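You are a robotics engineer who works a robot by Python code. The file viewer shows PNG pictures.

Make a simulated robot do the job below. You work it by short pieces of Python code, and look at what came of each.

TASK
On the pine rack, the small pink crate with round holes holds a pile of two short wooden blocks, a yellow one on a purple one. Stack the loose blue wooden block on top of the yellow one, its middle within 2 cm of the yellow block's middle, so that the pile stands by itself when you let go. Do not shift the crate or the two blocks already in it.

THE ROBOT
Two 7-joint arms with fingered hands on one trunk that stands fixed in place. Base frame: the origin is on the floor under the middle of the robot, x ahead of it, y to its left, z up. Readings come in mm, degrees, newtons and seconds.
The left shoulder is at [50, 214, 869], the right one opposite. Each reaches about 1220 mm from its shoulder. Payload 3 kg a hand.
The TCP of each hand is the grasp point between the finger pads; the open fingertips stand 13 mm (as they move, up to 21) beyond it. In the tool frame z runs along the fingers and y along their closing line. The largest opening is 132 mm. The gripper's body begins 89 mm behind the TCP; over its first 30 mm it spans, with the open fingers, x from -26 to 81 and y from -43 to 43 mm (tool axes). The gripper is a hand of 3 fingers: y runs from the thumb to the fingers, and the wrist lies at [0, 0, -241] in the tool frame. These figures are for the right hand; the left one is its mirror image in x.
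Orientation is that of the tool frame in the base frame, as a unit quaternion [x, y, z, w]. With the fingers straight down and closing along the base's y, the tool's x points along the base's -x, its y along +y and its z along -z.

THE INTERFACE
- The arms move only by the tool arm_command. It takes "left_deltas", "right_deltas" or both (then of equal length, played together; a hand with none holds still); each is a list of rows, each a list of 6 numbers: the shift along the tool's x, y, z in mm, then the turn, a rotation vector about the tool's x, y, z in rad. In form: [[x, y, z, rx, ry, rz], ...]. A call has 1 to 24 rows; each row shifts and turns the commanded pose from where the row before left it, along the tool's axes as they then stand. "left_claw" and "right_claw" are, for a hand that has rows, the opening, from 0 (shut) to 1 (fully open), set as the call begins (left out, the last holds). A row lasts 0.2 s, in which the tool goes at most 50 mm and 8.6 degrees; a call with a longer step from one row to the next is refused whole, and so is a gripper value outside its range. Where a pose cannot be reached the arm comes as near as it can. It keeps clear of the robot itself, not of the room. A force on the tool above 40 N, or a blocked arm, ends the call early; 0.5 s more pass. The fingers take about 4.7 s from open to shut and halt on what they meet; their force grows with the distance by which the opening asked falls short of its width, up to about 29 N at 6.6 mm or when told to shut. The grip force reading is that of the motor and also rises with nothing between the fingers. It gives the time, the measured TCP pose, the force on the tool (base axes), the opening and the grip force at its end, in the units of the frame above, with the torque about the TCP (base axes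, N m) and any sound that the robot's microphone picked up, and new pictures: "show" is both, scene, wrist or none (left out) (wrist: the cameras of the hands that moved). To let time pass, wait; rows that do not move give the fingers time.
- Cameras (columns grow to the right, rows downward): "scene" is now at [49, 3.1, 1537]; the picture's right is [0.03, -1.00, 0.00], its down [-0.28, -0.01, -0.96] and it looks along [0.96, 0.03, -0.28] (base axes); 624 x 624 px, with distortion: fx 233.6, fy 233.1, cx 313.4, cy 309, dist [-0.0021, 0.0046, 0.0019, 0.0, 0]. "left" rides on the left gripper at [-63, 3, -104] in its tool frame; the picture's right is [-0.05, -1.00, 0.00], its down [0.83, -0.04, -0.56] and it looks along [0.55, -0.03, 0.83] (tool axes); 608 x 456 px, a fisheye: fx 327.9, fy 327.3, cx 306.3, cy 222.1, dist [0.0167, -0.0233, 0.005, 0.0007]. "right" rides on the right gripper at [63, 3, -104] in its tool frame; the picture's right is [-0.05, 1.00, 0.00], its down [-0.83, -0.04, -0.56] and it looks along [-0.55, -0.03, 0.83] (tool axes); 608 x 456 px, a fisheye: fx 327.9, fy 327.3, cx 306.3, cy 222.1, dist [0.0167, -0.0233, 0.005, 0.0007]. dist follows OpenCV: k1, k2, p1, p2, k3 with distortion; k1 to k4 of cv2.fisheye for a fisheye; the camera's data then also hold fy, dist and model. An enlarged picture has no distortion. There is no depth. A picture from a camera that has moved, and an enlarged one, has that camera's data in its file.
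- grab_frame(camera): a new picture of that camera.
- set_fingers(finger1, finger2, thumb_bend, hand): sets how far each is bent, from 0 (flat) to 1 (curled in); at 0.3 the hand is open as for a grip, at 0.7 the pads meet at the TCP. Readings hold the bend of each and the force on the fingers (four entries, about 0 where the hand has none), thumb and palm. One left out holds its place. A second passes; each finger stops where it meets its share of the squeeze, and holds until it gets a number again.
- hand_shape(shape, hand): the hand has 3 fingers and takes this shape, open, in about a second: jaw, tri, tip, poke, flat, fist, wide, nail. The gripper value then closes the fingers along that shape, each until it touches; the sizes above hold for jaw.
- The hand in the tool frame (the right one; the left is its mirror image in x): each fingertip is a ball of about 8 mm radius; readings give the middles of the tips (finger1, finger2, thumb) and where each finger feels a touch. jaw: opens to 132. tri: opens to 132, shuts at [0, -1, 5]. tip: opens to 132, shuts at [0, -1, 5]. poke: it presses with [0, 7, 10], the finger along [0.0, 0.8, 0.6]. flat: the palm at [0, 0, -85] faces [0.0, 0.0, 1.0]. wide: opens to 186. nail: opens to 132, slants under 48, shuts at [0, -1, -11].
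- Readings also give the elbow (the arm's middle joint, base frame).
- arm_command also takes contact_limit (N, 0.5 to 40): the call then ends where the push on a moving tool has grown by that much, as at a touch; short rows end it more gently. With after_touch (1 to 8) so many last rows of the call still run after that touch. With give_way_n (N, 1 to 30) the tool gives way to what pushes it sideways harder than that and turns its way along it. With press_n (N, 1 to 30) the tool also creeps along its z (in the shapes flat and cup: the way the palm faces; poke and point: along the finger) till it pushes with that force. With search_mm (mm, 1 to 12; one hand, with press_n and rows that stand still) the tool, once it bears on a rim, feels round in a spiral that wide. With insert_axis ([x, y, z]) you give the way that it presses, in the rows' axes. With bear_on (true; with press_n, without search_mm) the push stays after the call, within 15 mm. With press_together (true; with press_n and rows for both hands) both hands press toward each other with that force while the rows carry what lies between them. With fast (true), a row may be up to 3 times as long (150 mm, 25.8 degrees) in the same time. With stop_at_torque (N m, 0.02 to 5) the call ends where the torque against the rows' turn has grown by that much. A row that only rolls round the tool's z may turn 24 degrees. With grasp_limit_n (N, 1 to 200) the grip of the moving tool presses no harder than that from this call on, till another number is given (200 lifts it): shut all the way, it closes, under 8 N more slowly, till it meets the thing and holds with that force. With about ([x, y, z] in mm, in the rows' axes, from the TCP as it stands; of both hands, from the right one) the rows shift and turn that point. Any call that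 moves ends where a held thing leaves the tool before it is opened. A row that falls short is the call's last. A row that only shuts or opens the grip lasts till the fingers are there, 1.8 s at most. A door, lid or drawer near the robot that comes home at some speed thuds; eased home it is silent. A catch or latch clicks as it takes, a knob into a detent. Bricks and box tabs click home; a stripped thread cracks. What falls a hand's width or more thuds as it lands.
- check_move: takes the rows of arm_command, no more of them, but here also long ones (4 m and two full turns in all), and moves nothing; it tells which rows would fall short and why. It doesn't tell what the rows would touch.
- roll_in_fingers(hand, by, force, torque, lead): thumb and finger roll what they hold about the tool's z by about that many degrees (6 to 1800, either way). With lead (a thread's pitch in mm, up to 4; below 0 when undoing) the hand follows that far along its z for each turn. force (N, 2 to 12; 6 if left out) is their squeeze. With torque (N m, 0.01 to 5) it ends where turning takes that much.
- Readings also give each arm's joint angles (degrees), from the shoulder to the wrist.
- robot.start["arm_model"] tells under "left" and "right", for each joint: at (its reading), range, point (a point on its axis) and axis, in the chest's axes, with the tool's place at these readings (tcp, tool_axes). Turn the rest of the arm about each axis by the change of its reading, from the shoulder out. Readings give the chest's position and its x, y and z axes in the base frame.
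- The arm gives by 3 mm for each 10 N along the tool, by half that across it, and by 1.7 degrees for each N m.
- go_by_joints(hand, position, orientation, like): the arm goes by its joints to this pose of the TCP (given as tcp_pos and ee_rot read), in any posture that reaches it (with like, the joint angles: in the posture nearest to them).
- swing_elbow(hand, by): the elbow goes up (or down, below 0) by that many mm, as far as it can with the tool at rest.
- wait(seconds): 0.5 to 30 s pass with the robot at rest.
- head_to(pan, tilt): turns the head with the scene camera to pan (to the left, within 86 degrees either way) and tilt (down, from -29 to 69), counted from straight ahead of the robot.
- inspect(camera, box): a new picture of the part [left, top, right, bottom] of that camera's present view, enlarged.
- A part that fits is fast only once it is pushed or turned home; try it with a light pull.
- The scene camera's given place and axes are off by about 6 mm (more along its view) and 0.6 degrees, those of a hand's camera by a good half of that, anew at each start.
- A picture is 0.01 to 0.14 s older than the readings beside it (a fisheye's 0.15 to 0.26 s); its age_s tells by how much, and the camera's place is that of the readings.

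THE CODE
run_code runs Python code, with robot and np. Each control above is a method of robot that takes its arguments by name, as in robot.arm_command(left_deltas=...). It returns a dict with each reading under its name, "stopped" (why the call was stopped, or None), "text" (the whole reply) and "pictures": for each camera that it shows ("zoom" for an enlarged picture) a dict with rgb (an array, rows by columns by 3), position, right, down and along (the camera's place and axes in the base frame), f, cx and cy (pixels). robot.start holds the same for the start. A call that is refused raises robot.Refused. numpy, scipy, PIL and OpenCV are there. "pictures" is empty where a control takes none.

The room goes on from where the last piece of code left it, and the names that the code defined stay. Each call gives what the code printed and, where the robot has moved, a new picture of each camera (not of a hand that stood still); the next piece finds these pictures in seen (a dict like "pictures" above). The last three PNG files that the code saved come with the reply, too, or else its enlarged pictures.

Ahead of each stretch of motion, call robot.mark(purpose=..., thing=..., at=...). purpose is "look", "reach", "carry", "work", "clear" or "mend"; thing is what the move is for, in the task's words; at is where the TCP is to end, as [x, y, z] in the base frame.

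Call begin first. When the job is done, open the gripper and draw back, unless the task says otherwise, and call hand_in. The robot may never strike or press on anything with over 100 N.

Request:
begin()

```text
The code runs in /workdir/runs/start0.
clock: 0.0
left_tcp_pos: [559.5, 213.4, 1158.8]
left_ee_rot: [0.0, 1.0, 0.0, 0.0]
left_contact_force: [-0.4, -0.9, 0.2]
left_wrist_torque: [-0.04, 0.03, 0.02]
left_gripper_width: 131.9
left_gripper_force: 0.0
left_shape: jaw
left_bend: [0.3, 0.3, 0.3]
left_finger forces: [0.0, 0.1, 0.0, 0.0, 0.0, 0.0]
left_fingertips: [[-12.1, 74.0, 4.6], [12.8, 74.1, 5.7], [0.1, -74.8, 4.4]]
left_joint angles: [0.0, 5.9, 0.0, 15.4, 0.0, 33.6, 90.0]
left_elbow: [307.2, 213.4, 1465.0]
right_tcp_pos: [558.9, -213.1, 1159.8]
right_ee_rot: [0.0, 1.0, 0.0, 0.0]
right_contact_force: [0.1, 0.7, -0.4]
right_wrist_torque: [0.0, 0.03, 0.04]
right_gripper_width: 131.9
right_gripper_force: 0.0
right_shape: jaw
right_bend: [0.3, 0.3, 0.3]
right_finger forces: [0.1, 0.0, 0.0, 0.0, 0.0, 0.0]
right_fingertips: [[11.7, 74.1, 4.8], [-12.9, 73.9, 5.2], [0.3, -75.0, 3.7]]
right_joint angles: [-0.5, 5.9, 0.3, 15.4, -0.6, 33.6, -89.8]
right_elbow: [311.5, -215.8, 1466.7]
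chest position: [0.1, -0.7, 953.1]
chest axes: [[1.0, 0.0, 0.0], [0.0, 1.0, 0.0], [0.0, 0.0, 1.0]]
head pan, tilt: [1.8, 16.3]
at 0 s; pictures: scene, right, left
```

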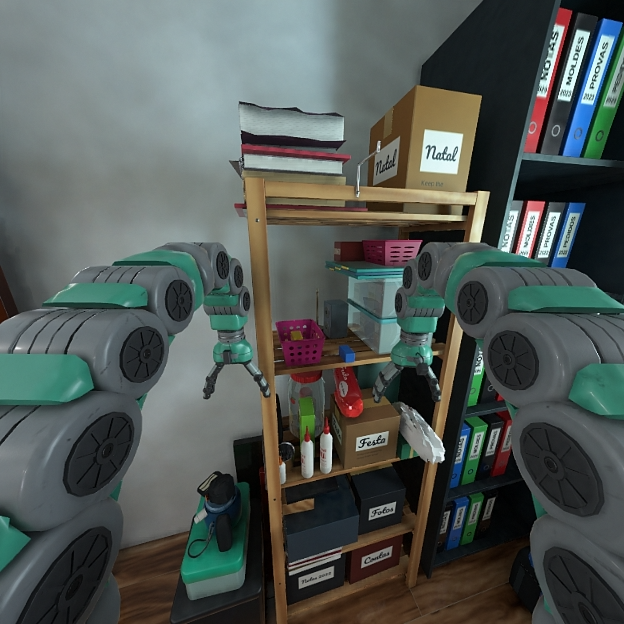

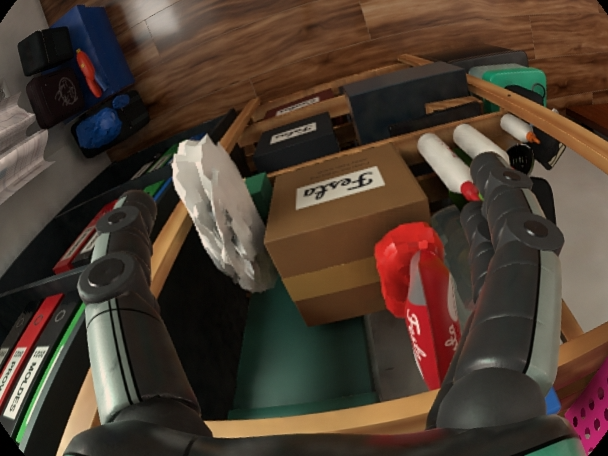

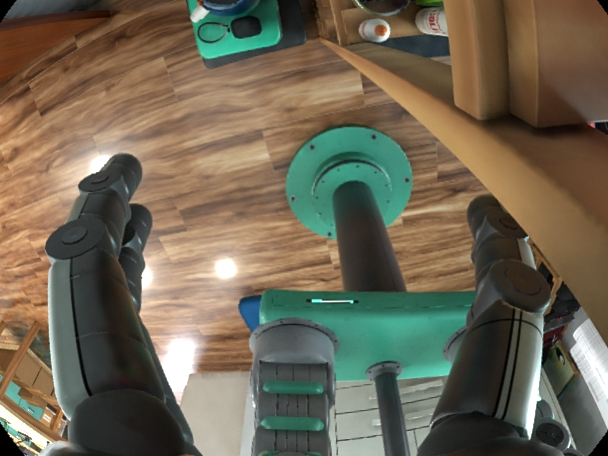

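```python
from PIL import Image
print(robot.start.keys())
print(robot.start['arm_model'])
for k,p in robot.start['pictures'].items():
    print(k,{a:b for a,b in p.items() if a!='rgb'})
z1=robot.inspect(camera='scene',box=[265,290,375,400])
p=z1['pictures']['zoom']; print({a:b for a,b in p.items() if a!='rgb'}, p['rgb'].shape)
z0=robot.inspect(camera='scene',box=[225,170,495,440])
```

```text
dict_keys(['stopped', 'text', 'clock', 'left_tcp_pos', 'left_ee_rot', 'left_contact_force', 'left_wrist_torque', 'left_gripper_width', 'left_gripper_force', 'left_shape', 'left_bend', 'left_finger forces', 'left_fingertips', 'left_joint angles', 'left_elbow', 'right_tcp_pos', 'right_ee_rot', 'right_contact_force', 'right_wrist_torque', 'right_gripper_width', 'right_gripper_force', 'right_shape', 'right_bend', 'right_finger forces', 'right_fingertips', 'right_joint angles', 'right_elbow', 'chest position', 'chest axes', 'head pan, tilt', 'pictures', 'arm_model'])
{'left': {'at': [0.03, 5.9, -0.02, 15.4, 0.03, 33.56, 89.99], 'range': [[-141.0, 141.0], [-24.0, 37.0], [-36.0, 36.0], [-17.0, 37.0], [-164.0, 164.0], [-39.0, 39.0], [-172.0, 172.0]], 'point': [[50.0, 213.7, -85.0], [73.3, 213.8, 149.5], [119.4, 213.8, 293.9], [308.6, 213.7, 513.0], [383.0, 213.7, 527.0], [559.0, 213.8, 446.6], [559.0, 213.8, 386.6]], 'axis': [[0.0, 0.0, 1.0], [-0.0015, 3.0, 0.0], [-1.9052, -0.001, 0.6083], [-0.0013, 4.0, 0.0021], [-0.9827, -0.0002, -0.1854], [-0.0007, 3.0, 0.0001], [0.0001, 0.0, 1.0]], 'slides': [False, False, False, False, False, False, False], 'tcp': [559.0, 213.8, 205.2], 'tool_axes': [[-1.0, 0.0, 0.0001], [0.0, 1.0, 0.0], [-0.0001, 0.0, -1.0]]}, 'right': {'at': [-0.54, 5.9, 0.32, 15.4, -0.62, 33.56, -89.77], 'range': [[-141.0, 141.0], [-24.0, 37.0], [-36.0, 36.0], [-17.0, 37.0], [-164.0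, 164.0], [-39.0, 39.0], [-172.0, 172.0]], 'point': [[50.0, -213.8, -85.0], [73.3, -213.5, 149.5], [119.4, -213.5, 293.9], [308.6, -214.7, 513.0], [383.0, -214.4, 527.0], [559.0, -213.7, 446.5], [559.0, -213.7, 386.5]], 'axis': [[0.0, 0.0, -1.0], [-0.0282, 2.9999, 0.0], [1.9052, 0.0179, -0.6082], [-0.024, 3.9997, 0.0425], [0.9827, 0.0039, 0.1853], [-0.012, 3.0, 0.0], [-0.0001, 0.0, -1.0]], 'slides': [False, False, False, False, False, False, False], 'tcp': [559.0, -213.7, 205.2], 'tool_axes': [[-1.0, 0.0, 0.0001], [0.0, 1.0, 0.0], [-0.0001, 0.0, -1.0]]}}
scene {'position': array([  49. ,    3.1, 1537. ]), 'right': array([ 0.0313, -0.9995,  0.    ]), 'down': array([-0.2812, -0.0088, -0.9596]), 'along': array([ 0.9591,  0.03  , -0.2813]), 'f': 233.6, 'cx': 313.4, 'cy': 309.0, 'fy': 233.1, 'dist': array([-0.0021,  0.0046,  0.0019,  0.    ,  0.    ]), 'model': 'radial', 'age_s': 0.013}
right {'position': array([ 496.4, -211.9, 1263.9]), 'right': array([5.070e-02, 9.987e-01, 3.000e-04]), 'down': array([ 0.8304, -0.0422,  0.5556]), 'along': array([ 0.555 , -0.0278, -0.8315]), 'f': 327.9, 'cx': 306.3, 'cy': 222.1, 'fy': 327.3, 'dist': array([ 0.0167, -0.0233,  0.005 ,  0.0007]), 'model': 'fisheye', 'age_s': 0.165}
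left {'position': array([ 622. ,  217.1, 1263.1]), 'right': array([ 5.220e-02, -9.986e-01,  2.000e-04]), 'down': array([-0.8305, -0.0432,  0.5553]), 'along': array([-0.5546, -0.029 , -0.8316]), 'f': 327.9, 'cx': 306.3, 'cy': 222.1, 'fy': 327.3, 'dist': array([ 0.0167, -0.0233,  0.005 ,  0.0007]), 'model': 'fisheye', 'age_s': 0.228}
{'position': array([  49. ,    3.1, 1537. ]), 'right': array([ 0.0313, -0.9995,  0.    ]), 'down': array([-0.2812, -0.0088, -0.9596]), 'along': array([ 0.9591,  0.03  , -0.2813]), 'f': 1323.9, 'cx': 274.4, 'cy': 107.9, 'age_s': 0.013} (624, 624, 3)
at 0 s; pictures: 002_zoom.png, 003_zoom.png
```

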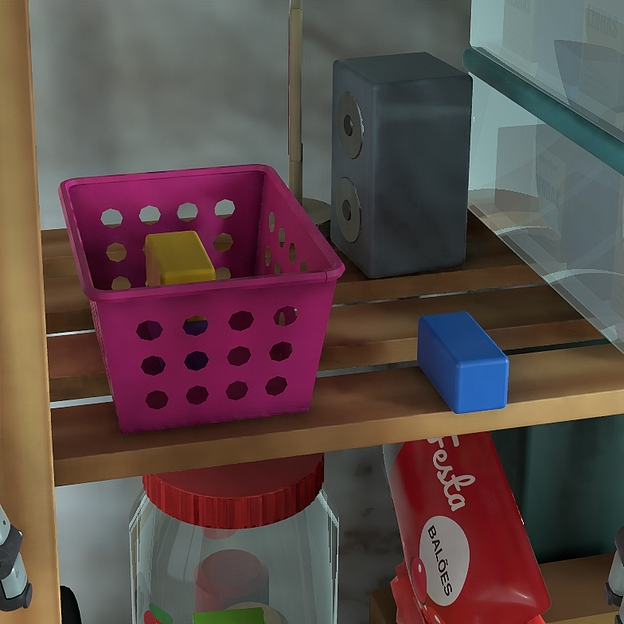

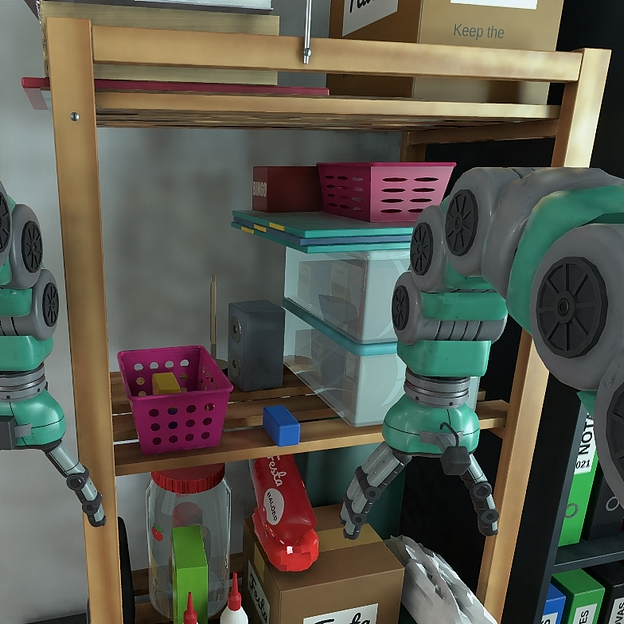

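```python
za=robot.inspect(camera='scene',box=[268,310,332,374])['pictures']['zoom']
zb=robot.inspect(camera='scene',box=[327,334,367,374])['pictures']['zoom']
zc=robot.inspect(camera='right',box=[448,296,608,456])['pictures']['zoom']
for p in (za,zb,zc): print({a:b for a,b in p.items() if a!='rgb'}, p['rgb'].shape)
```

```text
{'position': array([  49. ,    3.1, 1537. ]), 'right': array([ 0.0313, -0.9995,  0.    ]), 'down': array([-0.2812, -0.0088, -0.9596]), 'along': array([ 0.9591,  0.03  , -0.2813]), 'f': 2274.0, 'cx': 442.3, 'cy': -9.4, 'age_s': 0.013} (624, 624, 3)
{'position': array([  49. ,    3.1, 1537. ]), 'right': array([ 0.0313, -0.9995,  0.    ]), 'down': array([-0.2812, -0.0088, -0.9596]), 'along': array([ 0.9591,  0.03  , -0.2813]), 'f': 3642.0, 'cx': -211.4, 'cy': -390.4, 'age_s': 0.013} (624, 624, 3)
{'position': array([ 496.4, -211.9, 1263.9]), 'right': array([5.070e-02, 9.987e-01, 3.000e-04]), 'down': array([ 0.8304, -0.0422,  0.5556]), 'along': array([ 0.555 , -0.0278, -0.8315]), 'f': 320.0, 'cx': -78.5, 'cy': -78.5, 'age_s': 0.165} (608, 608, 3)
at 0 s; pictures: 004_zoom.png, 005_zoom.png, 006_zoom.png
```

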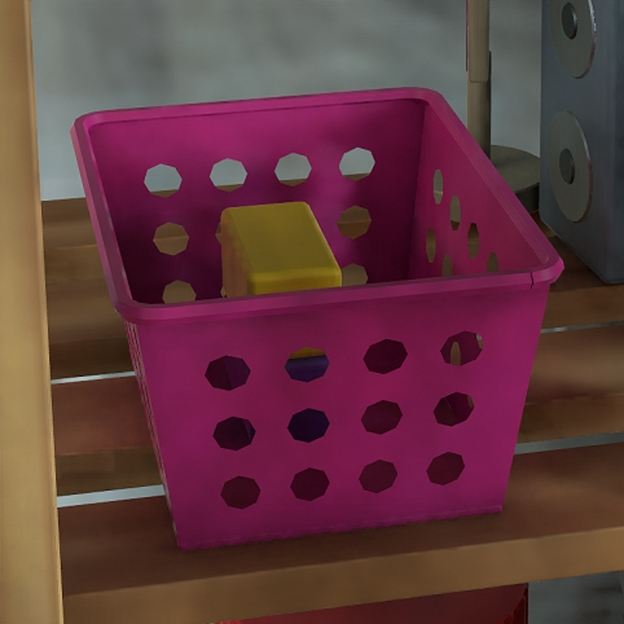

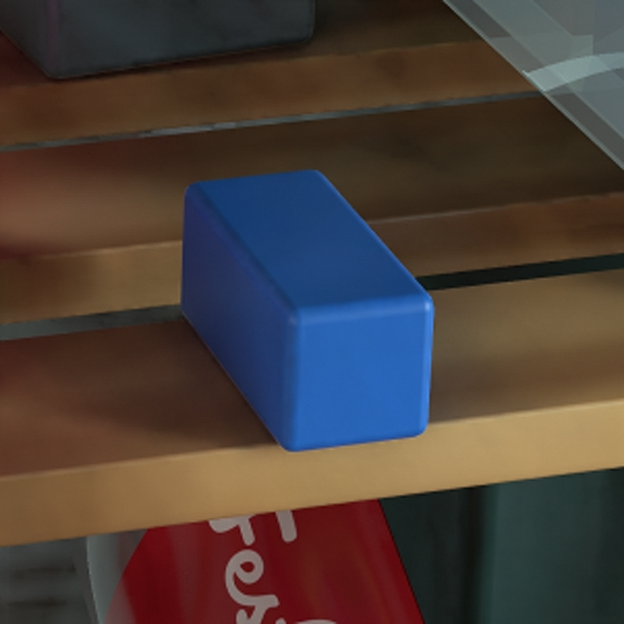

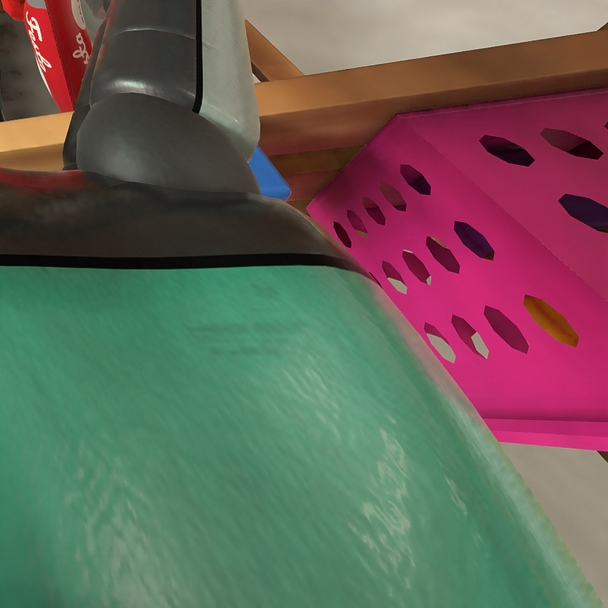

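```python
import cv2
from scipy.spatial.transform import Rotation as Rot
np.set_printoptions(precision=3,suppress=True,linewidth=160)
def ray(p,u,v):
    m=p.get('model')
    if m=='fisheye':
        K=np.array([[p['f'],0,p['cx']],[0,p['fy'],p['cy']],[0,0,1]])
        x,y=cv2.fisheye.undistortPoints(np.array([[[u,v]]],float),K,np.array(p['dist'],float))[0,0]
    elif m=='radial':
        K=np.array([[p['f'],0,p['cx']],[0,p['fy'],p['cy']],[0,0,1]])
        x,y=cv2.undistortPoints(np.array([[[u,v]]],float),K,np.array(p['dist'],float))[0,0]
    else:
        x=(u-p['cx'])/p['f'];y=(v-p['cy'])/p['f']
    d=p['along']+x*p['right']+y*p['down']
    return np.array(p['position'],float),d/np.linalg.norm(d)
def proj(p,P):
    P=np.atleast_2d(P)-p['position']
    c=np.stack([P@p['right'],P@p['down'],P@p['along']],1)
    m=p.get('model')
    if m=='fisheye':
        r=np.hypot(c[:,0],c[:,1]);th=np.arctan2(r,c[:,2]);k=p['dist']
        td=th*(1+k[0]*th**2+k[1]*th**4+k[2]*th**6+k[3]*th**8)
        return np.stack([p['cx']+p['f']*td*c[:,0]/r,p['cy']+p['fy']*td*c[:,1]/r],1)
    if m=='radial':
        K=np.array([[p['f'],0,p['cx']],[0,p['fy'],p['cy']],[0,0,1]])
        return cv2.projectPoints(c,np.zeros(3),np.zeros(3),K,np.array(p['dist'],float))[0][:,0]
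    return np.stack([p['cx']+p['f']*c[:,0]/c[:,2],p['cy']+p['f']*c[:,1]/c[:,2]],1)
def tri(*rs):
    A=np.zeros((3,3));b=np.zeros(3)
    for o,d in rs:
        M=np.eye(3)-np.outer(d,d);A+=M;b+=M@o
    P=np.linalg.solve(A,b)
    return P,[float(np.linalg.norm(np.cross(P-o,d))) for o,d in rs]
def onz(p,u,v,z):
    o,d=ray(p,u,v);return o+d*(z-o[2])/d[2]
P,e=tri(ray(za,502,511),ray(zc,396,114));print(P,e)
zs=P[2]
for nm,p,uv in [('crate FL foot',za,(180,549)),('crate FR foot',za,(502,511)),('shelf edge L',za,(64,597)),('shelf edge R',za,(623,529)),('blue FL foot',zb,(288,453)),('blue FR foot',zb,(427,435)),('blue BL foot',zb,(181,313)),('edge',zb,(0,478)),('edge',zb,(623,400)),('crate BR foot',zc,(307,207))]:
    print(nm,onz(p,*uv,zs))
```

```text
[ 668.13     4.395 1189.514] [1.0500464905495466, 1.0500464905490177]
crate FL foot [ 644.864   99.311 1189.514]
crate FR foot [ 670.274    4.311 1189.514]
shelf edge L [ 617.524  128.544 1189.514]
shelf edge R [ 660.61   -32.098 1189.514]
blue FL foot [ 668.909  -72.186 1189.514]
blue FR foot [ 676.604  -99.447 1189.514]
blue BL foot [ 725.277  -56.018 1189.514]
edge [ 657.903  -17.414 1189.514]
edge [ 691.54  -139.498 1189.514]
crate BR foot [ 797.311   40.385 1189.514]
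at 0 s; pictures: none, as the robot has not moved
```

```python
from scipy.optimize import least_squares
def boxpt(c,yaw,L,W,H,s):
    a=np.array([np.cos(yaw),np.sin(yaw),0]);b=np.array([-np.sin(yaw),np.cos(yaw),0])
    return np.array(c)+a*s[0]*L/2+b*s[1]*W/2+np.array([0,0,s[2]*H])
obs=[((1,1,1),(184,181)),((1,-1,1),(319,166)),((-1,1,1),(296,311)),((-1,-1,1),(436,295)),((-1,1,0),(290,455)),((-1,-1,0),(428,436)),((1,1,0),(180,315))]
def res(x):
    return np.concatenate([proj(zb,boxpt([x[0],x[1],zs],x[2],x[3],x[4],x[5],s))[0]-uv for s,uv in obs])
r=least_squares(res,[700,-80,.27,60,30,30]);print(r.x,np.degrees(r.x[2]),r.fun)
H=r.x[5]
for h in (2*H,2*H+2,2*H+4):
    print(h,[onz(za,*uv,zs+h) for uv in [(221,206),(305,200),(249,272),(341,264)]])
for h in (75,80,85,90,95):
    pts=[onz(za,*uv,zs+h) for uv in [(70,113),(436,84),(120,311),(570,267)]]
    print(h,pts,np.mean(pts,0))
# shelf edge in right cam
for uv in [(260,112),(607,52),(0,147)]:
    print(onz(zc,*uv,zs))
```

```text
[700.27  -77.785   0.285  58.512  28.574  29.903] 16.300922491916076 [ 1.199  0.025 -1.723 -0.147 -0.748  0.877  0.669 -0.801 -0.93  -0.088  0.839  0.036  0.713  0.086]
59.80613227250163 [array([ 767.369,  100.825, 1249.321]), array([ 773.767,   72.78 , 1249.321]), array([ 711.765,   84.988, 1249.321]), array([ 719.041,   56.381, 1249.321])]
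61.80613227250163 [array([ 762.375,  100.145, 1251.321]), array([ 768.728,   72.295, 1251.321]), array([ 707.157,   84.418, 1251.321]), array([ 714.383,   56.01 , 1251.321])]
63.80613227250163 [array([ 757.381,   99.466, 1253.321]), array([ 763.69 ,   71.811, 1253.321]), array([ 702.55 ,   83.849, 1253.321]), array([ 709.725,   55.64 , 1253.321])]
75 [array([ 817.341,  161.185, 1264.514]), array([ 853.986,   30.634, 1264.514]), array([ 647.639,  114.593, 1264.514]), array([ 683.538,  -15.524, 1264.514])] [ 750.626   72.722 1264.514]
80 [array([ 803.243,  158.284, 1269.514]), array([ 839.215,   30.129, 1269.514]), array([ 636.654,  112.547, 1269.514]), array([ 671.895,  -15.182, 1269.514])] [ 737.752   71.445 1269.514]
85 [array([ 789.144,  155.383, 1274.514]), array([ 824.444,   29.624, 1274.514]), array([ 625.67 ,  110.502, 1274.514]), array([ 660.251,  -14.84 , 1274.514])] [ 724.877   70.167 1274.514]
90 [array([ 775.045,  152.483, 1279.514]), array([ 809.673,   29.119, 1279.514]), array([ 614.685,  108.456, 1279.514]), array([ 648.608,  -14.499, 1279.514])] [ 712.003   68.89  1279.514]
95 [array([ 760.946,  149.582, 1284.514]), array([ 794.902,   28.613, 1284.514]), array([ 603.7  ,  106.41 , 1284.514]), array([ 636.964,  -14.157, 1284.514])] [ 699.128   67.612 1284.514]
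[ 660.351  -62.733 1189.514]
[ 619.776   45.916 1189.514]
[ 691.301 -180.202 1189.514]
at 0 s; pictures: none, as the robot has not moved
```

```python
zd=robot.inspect(camera='scene',box=[282,324,314,356])['pictures']['zoom']
ze=robot.inspect(camera='right',box=[380,250,608,456])['pictures']['zoom']
zf=robot.inspect(camera='left',box=[304,0,608,304])['pictures']['zoom']
for p in (zd,ze,zf): print({a:b for a,b in p.items() if a!='rgb'}, p['rgb'].shape)
```

```text
{'position': array([  49. ,    3.1, 1537. ]), 'right': array([ 0.031, -1.   ,  0.   ]), 'down': array([-0.281, -0.009, -0.96 ]), 'along': array([ 0.959,  0.03 , -0.281]), 'f': 3731.3, 'cx': 557.7, 'cy': -183.5, 'age_s': 0.013} (624, 624, 3)
{'position': array([ 496.4, -211.9, 1263.9]), 'right': array([0.051, 0.999, 0.   ]), 'down': array([ 0.83 , -0.042,  0.556]), 'along': array([ 0.555, -0.028, -0.832]), 'f': 295.4, 'cx': -25.8, 'cy': -25.8, 'age_s': 0.165} (608, 608, 3)
{'position': array([ 622. ,  217.1, 1263.1]), 'right': array([ 0.052, -0.999,  0.   ]), 'down': array([-0.831, -0.043,  0.555]), 'along': array([-0.555, -0.029, -0.832]), 'f': 241.9, 'cx': 89.2, 'cy': 518.5, 'age_s': 0.228} (608, 608, 3)
at 0 s; pictures: 007_zoom.png, 008_zoom.png, 009_zoom.png
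```

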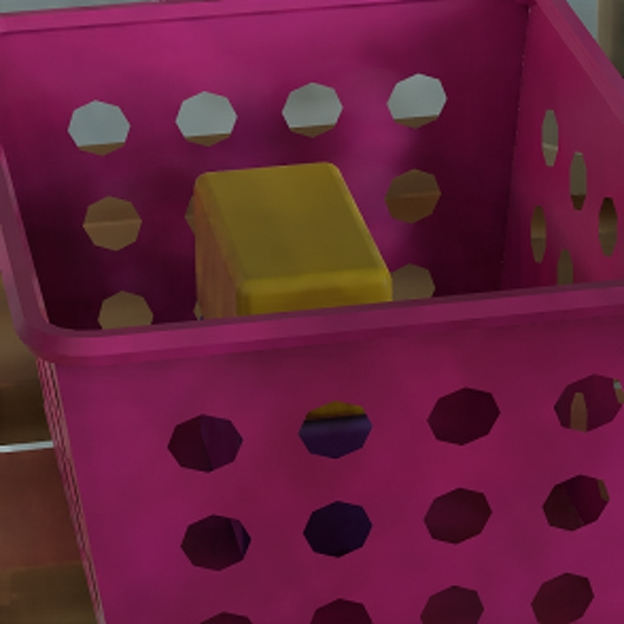

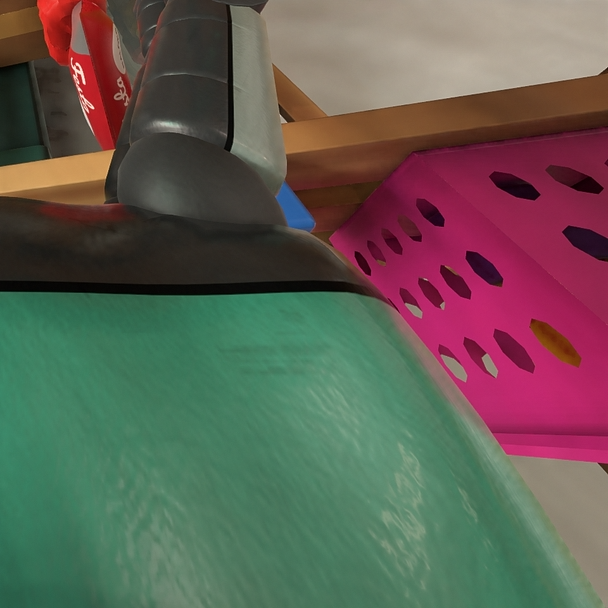

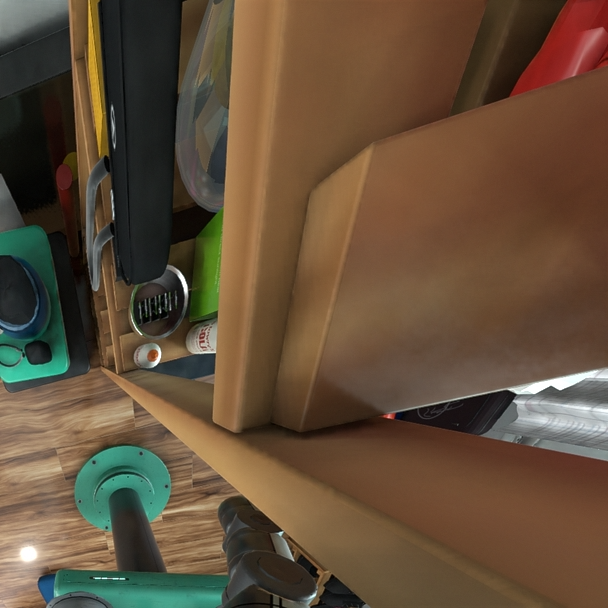

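```python
Z0=z0['pictures']['zoom'];Z1=z1['pictures']['zoom']
yaw=np.radians(15.3);U=np.array([np.cos(yaw),np.sin(yaw),0]);V=np.array([-np.sin(yaw),np.cos(yaw),0])
def uvz(P): return np.array([P@U,P@V,P[2]])
def onplane(p,u,v,n,c):
    o,d=ray(p,u,v);return o+d*(c-o@n)/(d@n)
for nm,uv,uu in [('upper slat bottom L',(97,108),629),('upper slat bottom M',(300,113),629),('upper slat bottom R',(555,119),629),('rail bottom',(95,59),620),('rail bottom',(300,69),620),('post inner',(97,130),629),('post inner',(108,350),629),('post inner',(115,470),629),('post outer',(52,130),610),('folder corner',(305,248),660),('folder corner',(305,248),640),('box lid',(362,345),650)]:
    P=onplane(Z0,*uv,U,uu);print(nm,P,uvz(P))
for nm,uv in [('box foot',(360,428)),('speaker foot',(245,392))]:
    P=onz(Z0,*uv,zs);print(nm,P,uvz(P))
for uv in [(422,247),(401,300),(459,222),(430,207),(470,168),(410,240)]:
    print(uv,onplane(Z0,*uv,np.array([0,1,0]),-213.7+42))
zg=robot.inspect(camera='scene',box=[350,230,530,410])['pictures']['zoom']
zh=robot.inspect(camera='scene',box=[140,230,320,410])['pictures']['zoom']
zi=robot.inspect(camera='scene',box=[230,160,350,280])['pictures']['zoom']
```

```text
upper slat bottom L [ 617.189  127.658 1590.581] [ 629.     -39.727 1590.581]
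upper slat bottom M [ 674.111  -80.412 1590.258] [ 629.    -255.442 1590.258]
upper slat bottom R [ 762.121 -402.124 1590.078] [ 629.    -588.975 1590.078]
rail bottom [ 608.528  125.209 1633.347] [ 620.     -39.803 1633.347]
rail bottom [ 663.823  -76.914 1632.234] [ 620.    -249.353 1632.234]
post inner [ 616.889  128.756 1569.998] [ 629.     -38.588 1569.998]
post inner [ 616.691  129.478 1336.976] [ 629.     -37.84  1336.976]
post inner [ 616.874  128.81  1184.193] [ 629.     -38.532 1184.193]
post outer [ 587.201  165.271 1568.351] [ 610.       4.467 1568.351]
folder corner [ 711.379  -99.161 1438.617] [ 660.    -283.361 1438.617]
folder corner [ 689.73   -95.819 1441.832] [ 640.    -274.424 1441.832]
box lid [ 723.665 -181.968 1309.889] [ 650.    -366.475 1309.889]
box foot [ 724.158 -189.178 1189.514] [ 648.573 -373.559 1189.514]
speaker foot [ 841.299  -36.25  1189.514] [ 801.915 -256.962 1189.514]
(422, 247) [ 523.936 -171.7   1467.806]
(401, 300) [ 563.008 -171.7   1410.479]
(459, 222) [ 456.346 -171.7   1496.216]
(430, 207) [ 516.146 -171.7   1502.603]
(470, 168) [ 450.004 -171.7   1534.523]
(410, 240) [ 555.819 -171.7   1469.611]
at 0 s; pictures: 010_zoom.png, 011_zoom.png, 012_zoom.png
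```

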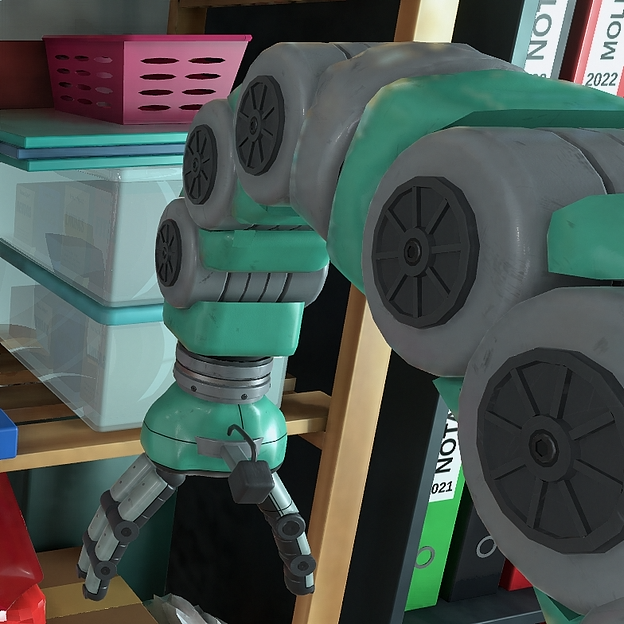

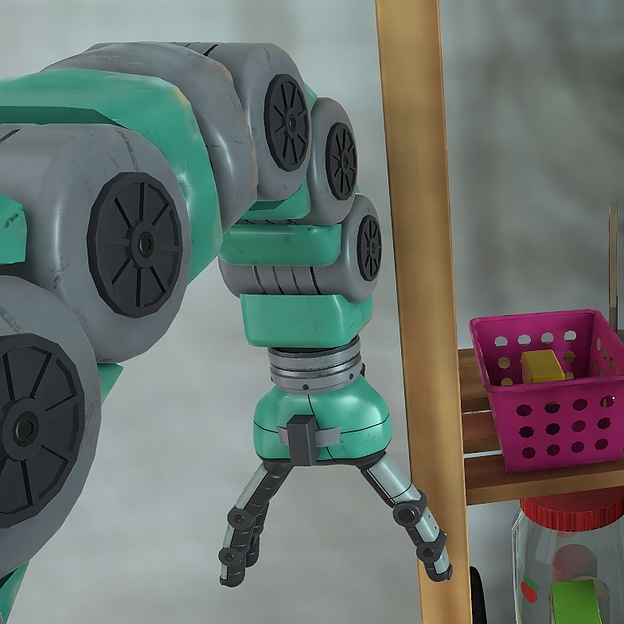

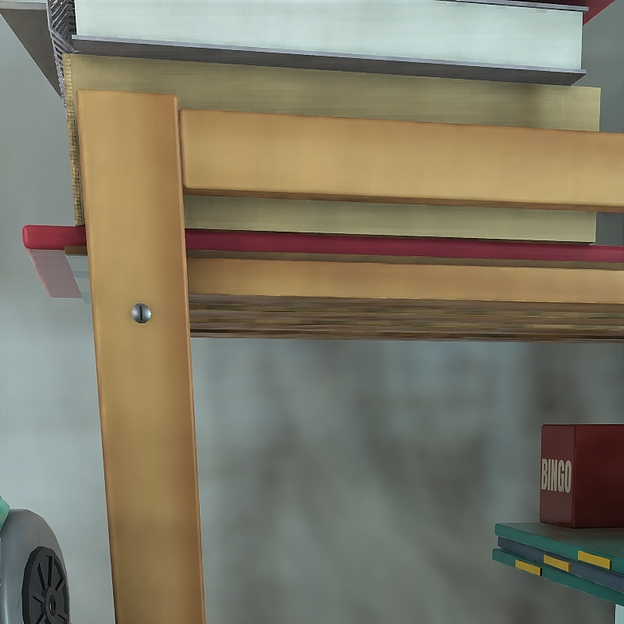

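```python
from scipy.spatial.transform import Slerp
def Rtool(psi,th):
    psi,th=np.radians([psi,th])
    z=np.array([np.sin(th)*np.cos(psi),np.sin(th)*np.sin(psi),-np.cos(th)]);y=np.array([-np.sin(psi),np.cos(psi),0])
    return Rot.from_matrix(np.stack([np.cross(y,z),y,z],1))
def W(u,v,z): return u*U+v*V+np.array([0,0,z])
def rows_of(start,poses):
    p,R=start;out=[]
    for q,S in poses:
        out.append([float(a) for a in np.r_[R.inv().apply(q-p),(R.inv()*S).as_rotvec()]]);p,R=q,S
    return out
def bez(ctrl,t):
    c=[np.array(a,float) for a in ctrl]
    while len(c)>1: c=[(1-t)*a+t*b for a,b in zip(c[:-1],c[1:])]
    return c[0]
def path(ctrl,R0,R1,n,rot_end=1.0):
    sl=Slerp([0,1],Rot.concatenate([R0,R1]));out=[]
    for i in range(1,n+1):
        t=i/n;s=t*t*(3-2*t)
        out.append((bez(ctrl,s),sl(min(1,s/rot_end))))
    return out
cur=(np.array([559.0,-213.7,1159.2]),Rot.from_quat([0,1,0,0]))
Rg=Rtool(16.3,33);tz=Rg.apply([0,0,1])
blue=np.array([700.3,-77.8,zs+15])
G=blue+[0,0,3]-10*tz
PRE=G-70*tz
print(G,uvz(G),PRE,uvz(PRE))
ps=path([cur[0],cur[0]+[10,30,70],PRE-35*tz,PRE],cur[1],Rg,14)
rows=rows_of(cur,ps)
print(np.array([uvz(p) for p,_ in ps]));print(np.array(rows))
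print(robot.check_move(right_deltas=rows)['text'])
PL=np.array([737,78,1252+18])-10*tz
key=[(PRE,Rg),(G,Rg),(G+[0,0,105],Rg),(PL+[0,0,42],Rg),(PL,Rg),(PL-150*tz,Rg)]
print(robot.check_move(right_deltas=rows_of(cur,key))['text'])
S0=robot.start['pictures']
P,e=tri(ray(S0['right'],405,226),ray(Z0,290,566));print('balloon pack end',P,uvz(P),e)
```

```text
[ 695.073  -79.329 1215.901] [ 649.505 -259.928 1215.901] [ 658.48   -90.029 1274.608] [ 611.386 -260.593 1274.608]
[[ 483.613 -352.456 1162.264]
 [ 486.376 -348.91  1170.858]
 [ 491.888 -342.813 1184.016]
 [ 500.868 -334.088 1200.546]
 [ 513.48  -323.033 1218.941]
 [ 529.131 -310.414 1237.428]
 [ 546.53  -297.375 1254.162]
 [ 563.981 -285.219 1267.52 ]
 [ 579.775 -275.102 1276.431]
 [ 592.601 -267.755 1280.638]
 [ 601.827 -263.3   1280.83 ]
 [ 607.572 -261.239 1278.546]
 [ 610.506 -260.65  1275.826]
 [ 611.386 -260.593 1274.608]]
[[ -0.476   1.349  -3.064  -0.001  -0.008  -0.004]
 [ -1.818   4.153  -8.574  -0.003  -0.023  -0.011]
 [ -4.235   7.334 -12.999  -0.005  -0.036  -0.017]
 [ -7.808  10.71  -15.947  -0.007  -0.046  -0.022]
 [-12.016  13.695 -16.962  -0.008  -0.053  -0.026]
 [-15.922  15.593 -15.79   -0.008  -0.058  -0.028]
 [-18.471  15.902 -12.598  -0.009  -0.061  -0.029]
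 [-18.861  14.507  -8.036  -0.009  -0.061  -0.029]
 [-16.853  11.73   -3.098  -0.008  -0.058  -0.028]
 [-12.926   8.233   1.161  -0.008  -0.053  -0.026]
 [ -8.158   4.806   3.919  -0.007  -0.046  -0.022]
 [ -3.87    2.13    4.791  -0.005  -0.036  -0.017]
 [ -1.101   0.571   3.849  -0.003  -0.023  -0.011]
 [ -0.088   0.043   1.5    -0.001  -0.008  -0.004]]
every row is in reach
right fingertips at the last pose, as now bent (base frame): [[631.0, -21.0, 1264.0], [650.0, -16.0, 1277.0], [682.0, -162.0, 1271.0]]
right hand would fall short: row 6 (row 6: joint 6 at its end (1 is at the shoulder); short by 37.0 mm and 0.0 degrees; no clear posture reaches the last pose from here; it does with the tool turned by [12.0, -8.0, 6.0] degrees about the base axes)
right fingertips at the last pose, as now bent (base frame): [[626.0, 122.0, 1393.0], [645.0, 128.0, 1406.0], [676.0, -18.0, 1401.0]]
balloon pack end [ 714.076 -105.266  962.373] [ 660.99  -289.961  962.373] [5.139504276033803, 5.139504276033886]
at 0 s; pictures: scene
```

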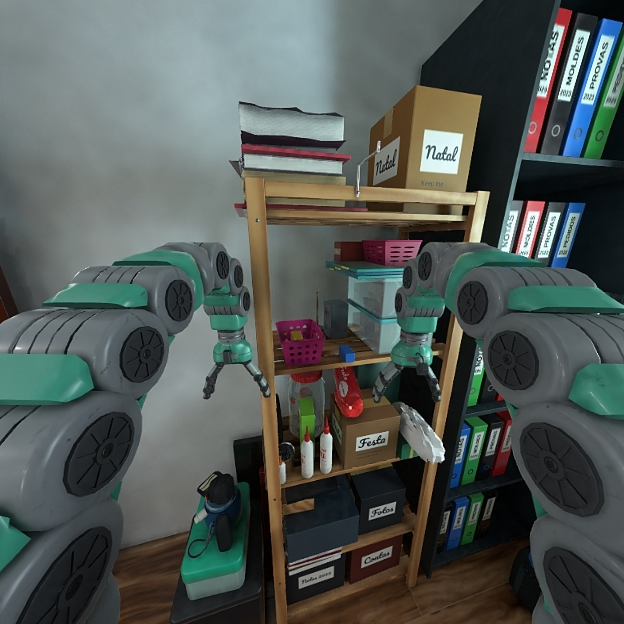

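```python
D=75.75
def fk(q):
    q=np.radians(q);p=np.array([50,-213.8,953.5]);R=Rot.from_rotvec([0,0,-q[0]]);hubs=[]
    def seg(ax,a,l):
        nonlocal p,R
        hubs.append((p.copy(),R.apply(ax)));R=R*Rot.from_rotvec(np.array(ax)*a);p=p+R.apply([0,0,l])
    for i in range(3): seg([0,1,0],q[1],D)
    for i in range(2): seg([1,0,0],q[2],D)
    for i in range(4): seg([0,1,0],q[3],D)
    seg([0,0,1],q[4],65.5)
    for i in range(3): seg([0,1,0],q[5],D if i<2 else 60)
    seg([0,0,1],q[6]+np.pi/2,181.3)
    return p,R,hubs
q0=np.array(robot.start['right_joint angles']);p,R,h=fk(q0);print(p,R.as_quat())
lim=np.array(robot.start['arm_model']['right']['range'])
def ik(P,S,qs):
    def f(q):
        p,R,_=fk(q);return np.r_[p-P,300*(R.inv()*S).as_rotvec(),0.02*(q-qs)]
    return least_squares(f,qs,bounds=(lim[:,0],lim[:,1])).x
q=q0
for P,S in key[:5]+[(PL+[0,0,45]-30*U,Rg),(PL+[0,0,50]-170*U-30*V,Rg)]:
    q=ik(P,S,q);p,R,h=fk(q);print(uvz(P),q,np.linalg.norm(p-P));print('   ',[uvz(a).round() for a,_ in h[8:13]],uvz(h[12][1]))
print(robot.check_move(right_deltas=rows_of(cur,key[:5]+[(PL+[0,0,45]-30*U,Rg),(PL+[0,0,50]-170*U-30*V,Rg)]))['text'])
```

```text
[ 558.461 -213.926 1158.728] [-0.     1.    -0.    -0.001]
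[ 611.386 -260.593 1274.608] [ -9.605   4.106   0.047  15.315   3.725  24.546 -96.74 ] 0.0003540760505667395
    [array([ 207., -241., 1488.]), array([ 279., -249., 1510.]), array([ 341., -255., 1528.]), array([ 416., -260., 1518.]), array([ 480., -263., 1477.])] [0.081 0.995 0.064]
[ 649.505 -259.928 1215.901] [ -9.993   5.399  -0.059  16.732   3.9    21.36  -96.913] 0.00012460066240667033
    [array([ 244., -242., 1464.]), array([ 319., -249., 1474.]), array([ 383., -255., 1481.]), array([ 457., -260., 1463.]), array([ 518., -262., 1418.])] [0.084 0.994 0.066]
[ 649.505 -259.928 1320.901] [ -9.697   7.589  -0.129   8.957   3.738  29.522 -95.424] 0.0008035825967222233
    [array([ 255., -244., 1482.]), array([ 320., -250., 1522.]), array([ 375., -255., 1556.]), array([ 451., -260., 1558.]), array([ 518., -262., 1523.])] [0.062 0.997 0.051]
[ 726.015 -119.334 1320.387] [-24.464  17.148  -0.524  -4.961  -4.802  38.513 -84.177] 0.691606074426915
    [array([ 379., -151., 1400.]), array([ 418., -143., 1464.]), array([ 451., -137., 1520.]), array([ 522., -128., 1546.]), array([ 594., -122., 1522.])] [-0.102  0.993 -0.055]
[ 726.015 -119.334 1278.387] [-24.773  12.334  -0.282   4.899  -4.407  30.243 -82.404] 0.001377790937721646
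    [array([ 336., -159., 1433.]), array([ 399., -147., 1475.]), array([ 452., -138., 1511.]), array([ 527., -128., 1515.]), array([ 595., -122., 1481.])] [-0.128  0.989 -0.072]
[ 696.015 -119.334 1323.387] [-24.898  12.106  -0.491   2.794  -4.383  33.282 -82.604] 0.00039493741925916015
    [array([ 319., -158., 1449.]), array([ 374., -148., 1500.]), array([ 422., -138., 1544.]), array([ 496., -128., 1556.]), array([ 565., -122., 1526.])] [-0.125  0.99  -0.07 ]
[ 556.015 -149.334 1328.387] [-24.744   2.434  -0.241  14.318  -4.251  27.585 -82.055] 0.0008177894899546278
    [array([ 158., -189., 1510.]), array([ 226., -178., 1543.]), array([ 284., -168., 1571.]), array([ 359., -158., 1568.]), array([ 425., -152., 1531.])] [-0.133  0.988 -0.075]
every row is in reach
right fingertips at the last pose, as now bent (base frame): [[548.0, 72.0, 1317.0], [567.0, 77.0, 1331.0], [599.0, -69.0, 1325.0]]
at 0 s; pictures: scene
```

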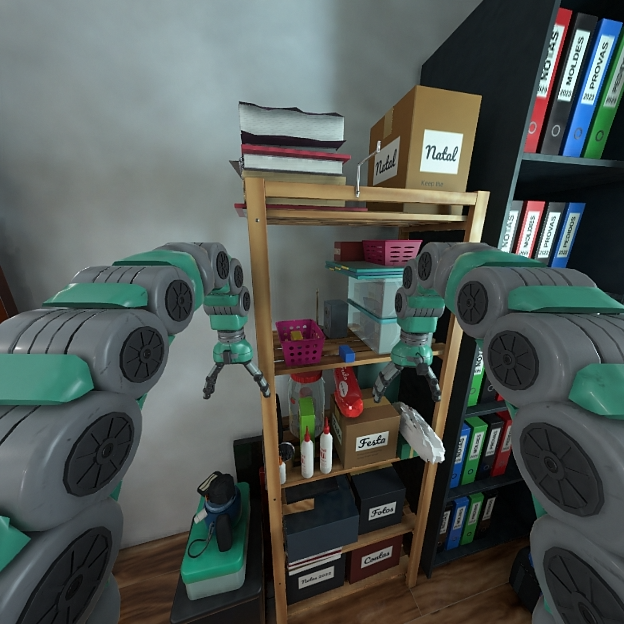

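```python
for th in (35,36,37,38,40):
    S=Rtool(16.3,th);t=S.apply([0,0,1]);q=np.array([-24.7,12.3,-.3,4.9,-4.4,30.2,-82.4])
    for du in (0,12):
        P=np.array([737,78,1252+18+40])-10*t+du*U
        qq=ik(P,S,q);p,R,h=fk(qq);print(th,du,qq,round(np.linalg.norm(p-P),2),[uvz(a).round() for a,_ in h[11:13]])
```

```text
35 0 [-24.574  13.684  -0.468   1.165  -4.568  33.204 -83.061] 0.0 [array([ 517., -128., 1544.]), array([ 587., -122., 1516.])]
35 12 [-24.38   15.83   -0.492  -2.202  -4.686  35.537 -83.73 ] 0.0 [array([ 528., -128., 1541.]), array([ 599., -122., 1516.])]
36 0 [-24.584  12.89   -0.489   2.558  -4.615  31.815 -82.776] 0.0 [array([ 514., -128., 1542.]), array([ 584., -122., 1513.])]
36 12 [-24.447  14.464  -0.47    0.191  -4.673  33.388 -83.294] 0.0 [array([ 525., -128., 1540.]), array([ 596., -122., 1513.])]
37 0 [-24.571  12.218  -0.524   3.738  -4.668  30.586 -82.513] 0.0 [array([ 511., -128., 1540.]), array([ 580., -122., 1511.])]
37 12 [-24.47   13.552  -0.481   1.793  -4.717  31.838 -82.972] 0.0 [array([ 522., -128., 1538.]), array([ 592., -122., 1511.])]
38 0 [-24.543  11.626  -0.569   4.783  -4.724  29.458 -82.263] 0.0 [array([ 507., -128., 1537.]), array([ 577., -122., 1508.])]
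38 12 [-24.464  12.817  -0.51    3.09   -4.773  30.517 -82.686] 0.0 [array([ 519., -128., 1536.]), array([ 589., -122., 1508.])]
40 0 [-24.446  10.6    -0.686   6.608  -4.834  27.399 -81.779] 0.0 [array([ 500., -128., 1532.]), array([ 570., -122., 1503.])]
40 12 [-24.399  11.62   -0.603   5.215  -4.895  28.228 -82.158] 0.0 [array([ 512., -128., 1531.]), array([ 582., -122., 1503.])]
at 0 s; pictures: none, as the robot has not moved
```

```python
Rg=Rtool(16.3,36);tz=Rg.apply([0,0,1])
G=blue+[0,0,3]-10*tz
PRE=G-70*tz
def go(poses,**kw):
    global cur
    r=robot.arm_command(right_deltas=rows_of(cur,poses),**kw)
    if r['stopped']: cur=(np.array(r['right_tcp_pos'],float),Rot.from_quat(r['right_ee_rot']))
    else: cur=poses[-1]
    print('stopped',r['stopped'],'cmd',poses[-1][0],poses[-1][1].as_quat())
    for k in r:
        if k.startswith('right') or 'sound' in k: print(' ',k,r[k])
    return r
robot.mark(purpose='reach',thing='blue wooden block',at=[float(a) for a in G])
r1=go(path([cur[0],cur[0]+[10,30,70],PRE-35*tz,PRE],cur[1],Rg,13),right_claw=0.48)
```

```text
stopped None cmd [ 655.167  -90.998 1272.236] [-0.135  0.941  0.044  0.306]
  right_tcp_pos [654.8, -91.8, 1272.0]
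  right_ee_rot [-0.136, 0.942, 0.044, 0.303]
  right_contact_force [-0.3, -0.3, 0.4]
  right_wrist_torque [-0.04, 0.01, -0.02]
  right_gripper_width 62.9
  right_gripper_force 0.1
  right_shape jaw
  right_bend [0.51, 0.51, 0.51]
  right_finger forces [0.0, 0.0, 0.0, 0.1, 0.0, 0.0]
  right_fingertips [[11.8, 39.3, 5.6], [-12.3, 39.0, 4.7], [0.1, -39.0, 4.6]]
  right_joint angles [-9.9, 3.1, 0.4, 17.0, 3.5, 22.4, -97.1]
  right_elbow [249.5, -181.1, 1489.6]
  right joints allow a turn about the tool's z of [290.0, -90.0]
at 3 s; pictures: scene, right
```

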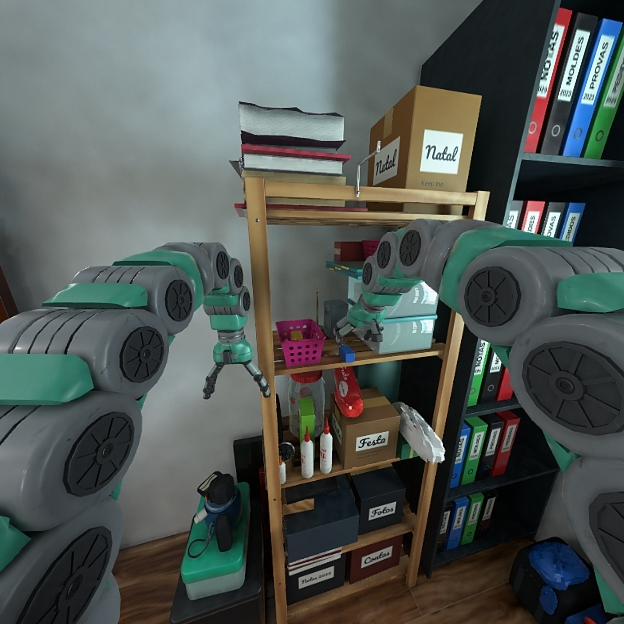

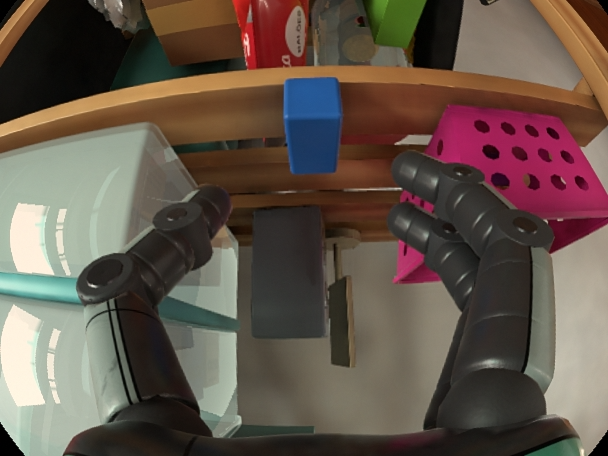

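```python
H1=seen['right']
ha=robot.inspect(camera='right',box=[253,65,373,185])['pictures']['zoom']
hb=robot.inspect(camera='right',box=[385,80,608,303])['pictures']['zoom']
sc=robot.inspect(camera='scene',box=[300,280,400,380])['pictures']['zoom']
for p in (ha,hb,sc): print({a:b for a,b in p.items() if a!='rgb'}, p['rgb'].shape)
for s,_ in obs: print(s,proj(ha,boxpt([r.x[0],r.x[1],zs],*r.x[2:],s)))
Rm=Rot.from_quat(r1['right_ee_rot']);tips=Rm.apply(r1['right_fingertips'])+r1['right_tcp_pos'];print(proj(sc,tips),proj(H1,tips))
```

```text
{'position': array([ 547.8, -119.3, 1319.3]), 'right': array([-0.242,  0.97 ,  0.031]), 'down': array([0.347, 0.057, 0.936]), 'along': array([ 0.906,  0.237, -0.35 ]), 'f': 1472.8, 'cx': 269.9, 'cy': 775.6, 'age_s': 0.173} (608, 608, 3)
{'position': array([ 547.8, -119.3, 1319.3]), 'right': array([-0.242,  0.97 ,  0.031]), 'down': array([0.347, 0.057, 0.936]), 'along': array([ 0.906,  0.237, -0.35 ]), 'f': 497.2, 'cx': -122.2, 'cy': 385.5, 'age_s': 0.173} (608, 608, 3)
{'position': array([  49.,    3., 1537.]), 'right': array([ 0.031, -1.   ,  0.   ]), 'down': array([-0.281, -0.009, -0.96 ]), 'along': array([ 0.959,  0.03 , -0.281]), 'f': 1454.5, 'cx': 83.8, 'cy': 181.6, 'age_s': 0.021} (624, 624, 3)
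(1, 1, 1) [[380.448 574.405]]
(1, -1, 1) [[180.624 583.667]]
(-1, 1, 1) [[397.244 309.701]]
(-1, -1, 1) [[127.148 323.516]]
(-1, 1, 0) [[381.062  90.245]]
(-1, -1, 0) [[128.03 104.2 ]]
(1, 1, 0) [[369.085 396.914]]
[[259.289 409.223]
 [245.588 361.367]
 [413.257 367.22 ]] [[408.473 167.805]
 [402.061 222.796]
 [205.578 205.4  ]]
at 3 s; pictures: 020_zoom.png, 021_zoom.png, 022_zoom.png
```

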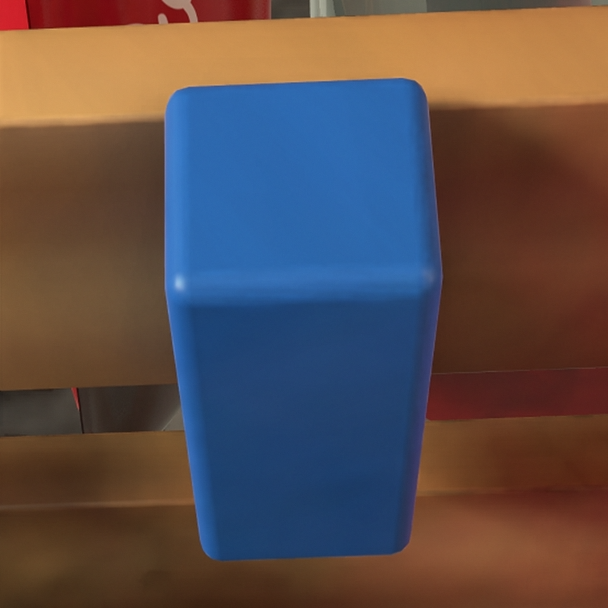

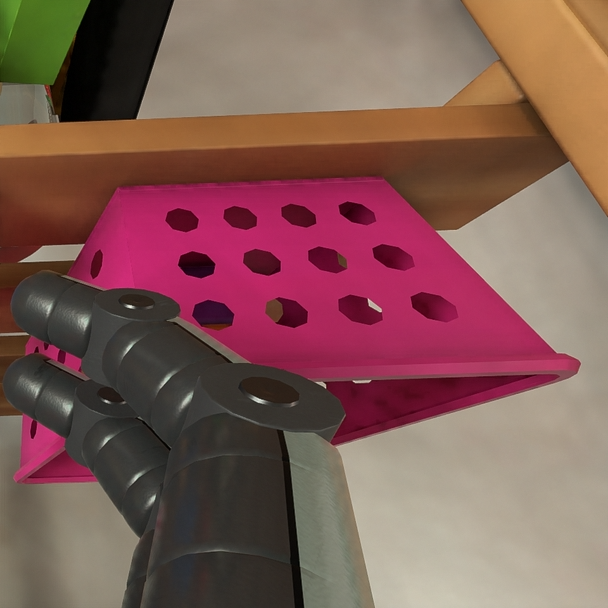

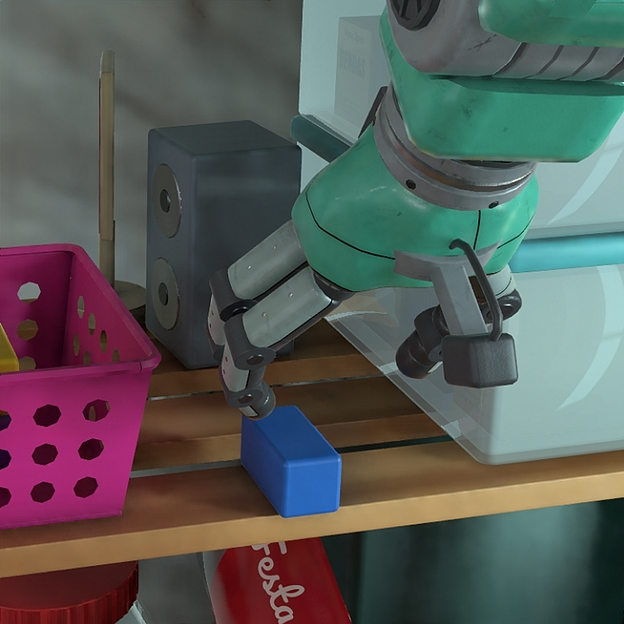

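```python
hc=robot.inspect(camera='right',box=[375,135,495,255])['pictures']['zoom']
hd=robot.inspect(camera='right',box=[135,160,255,280])['pictures']['zoom']
sd=robot.inspect(camera='scene',box=[328,308,378,358])['pictures']['zoom']
tipsT=np.array([[12,39,5],[-12,39,5],[0,-39.6,4.4]]);tips=Rm.apply(tipsT)+r1['right_tcp_pos']
for p in (hc,hd,sd): print(p['f'],proj(p,tips))
def toolray(p,u,v,r):
    o,d=ray(p,u,v);R=Rot.from_quat(r['right_ee_rot']);return R.inv().apply(o-r['right_tcp_pos']),R.inv().apply(d)
for nm,uv,x in [('f1 knuckle',(527,226),22),('f1 dip',(462,172),21),('th knuckle',(107,273),11),('th dip',(177,214),10),('f1 outer',(554,238),20),('f1 base',(492,405),12)]:
    o,d=toolray(H1,*uv,r1);print(nm,o+d*(x-o[0])/d[0])
print(tri(toolray(H1,527,226,r1),toolray(sc,255,358,r1)),tri(toolray(H1,462,172,r1),toolray(sc,257,402,r1)),tri(toolray(H1,107,273,r1),toolray(sc,506,307,r1)))
```

```text
1347.4 [[ 148.747  202.548]
 [ 116.827  433.125]
 [-721.192  365.869]]
1434.0 [[1298.073   67.54 ]
 [1264.101  312.937]
 [ 372.221  241.358]]
2911.3 [[172.044 467.686]
 [142.481 374.46 ]
 [480.564 383.235]]
f1 knuckle [ 22.     54.143 -48.643]
f1 dip [ 21.     49.566 -17.525]
th knuckle [ 11.    -52.311 -46.95 ]
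th dip [ 10.    -41.034 -17.025]
f1 outer [ 20.     62.119 -51.584]
f1 base [ 12.     31.922 -84.52 ]
(array([ 18.249,  56.5  , -46.925]), [2.0097650654043, 2.009765065404288]) (array([ 21.152,  49.171, -18.391]), [0.23889595870729383, 0.23889595870736852]) (array([-12.891, -80.43 , -19.887]), [1.236856945989703, 1.2368569459896952])
at 3 s; pictures: 023_zoom.png, 024_zoom.png, 025_zoom.png
```

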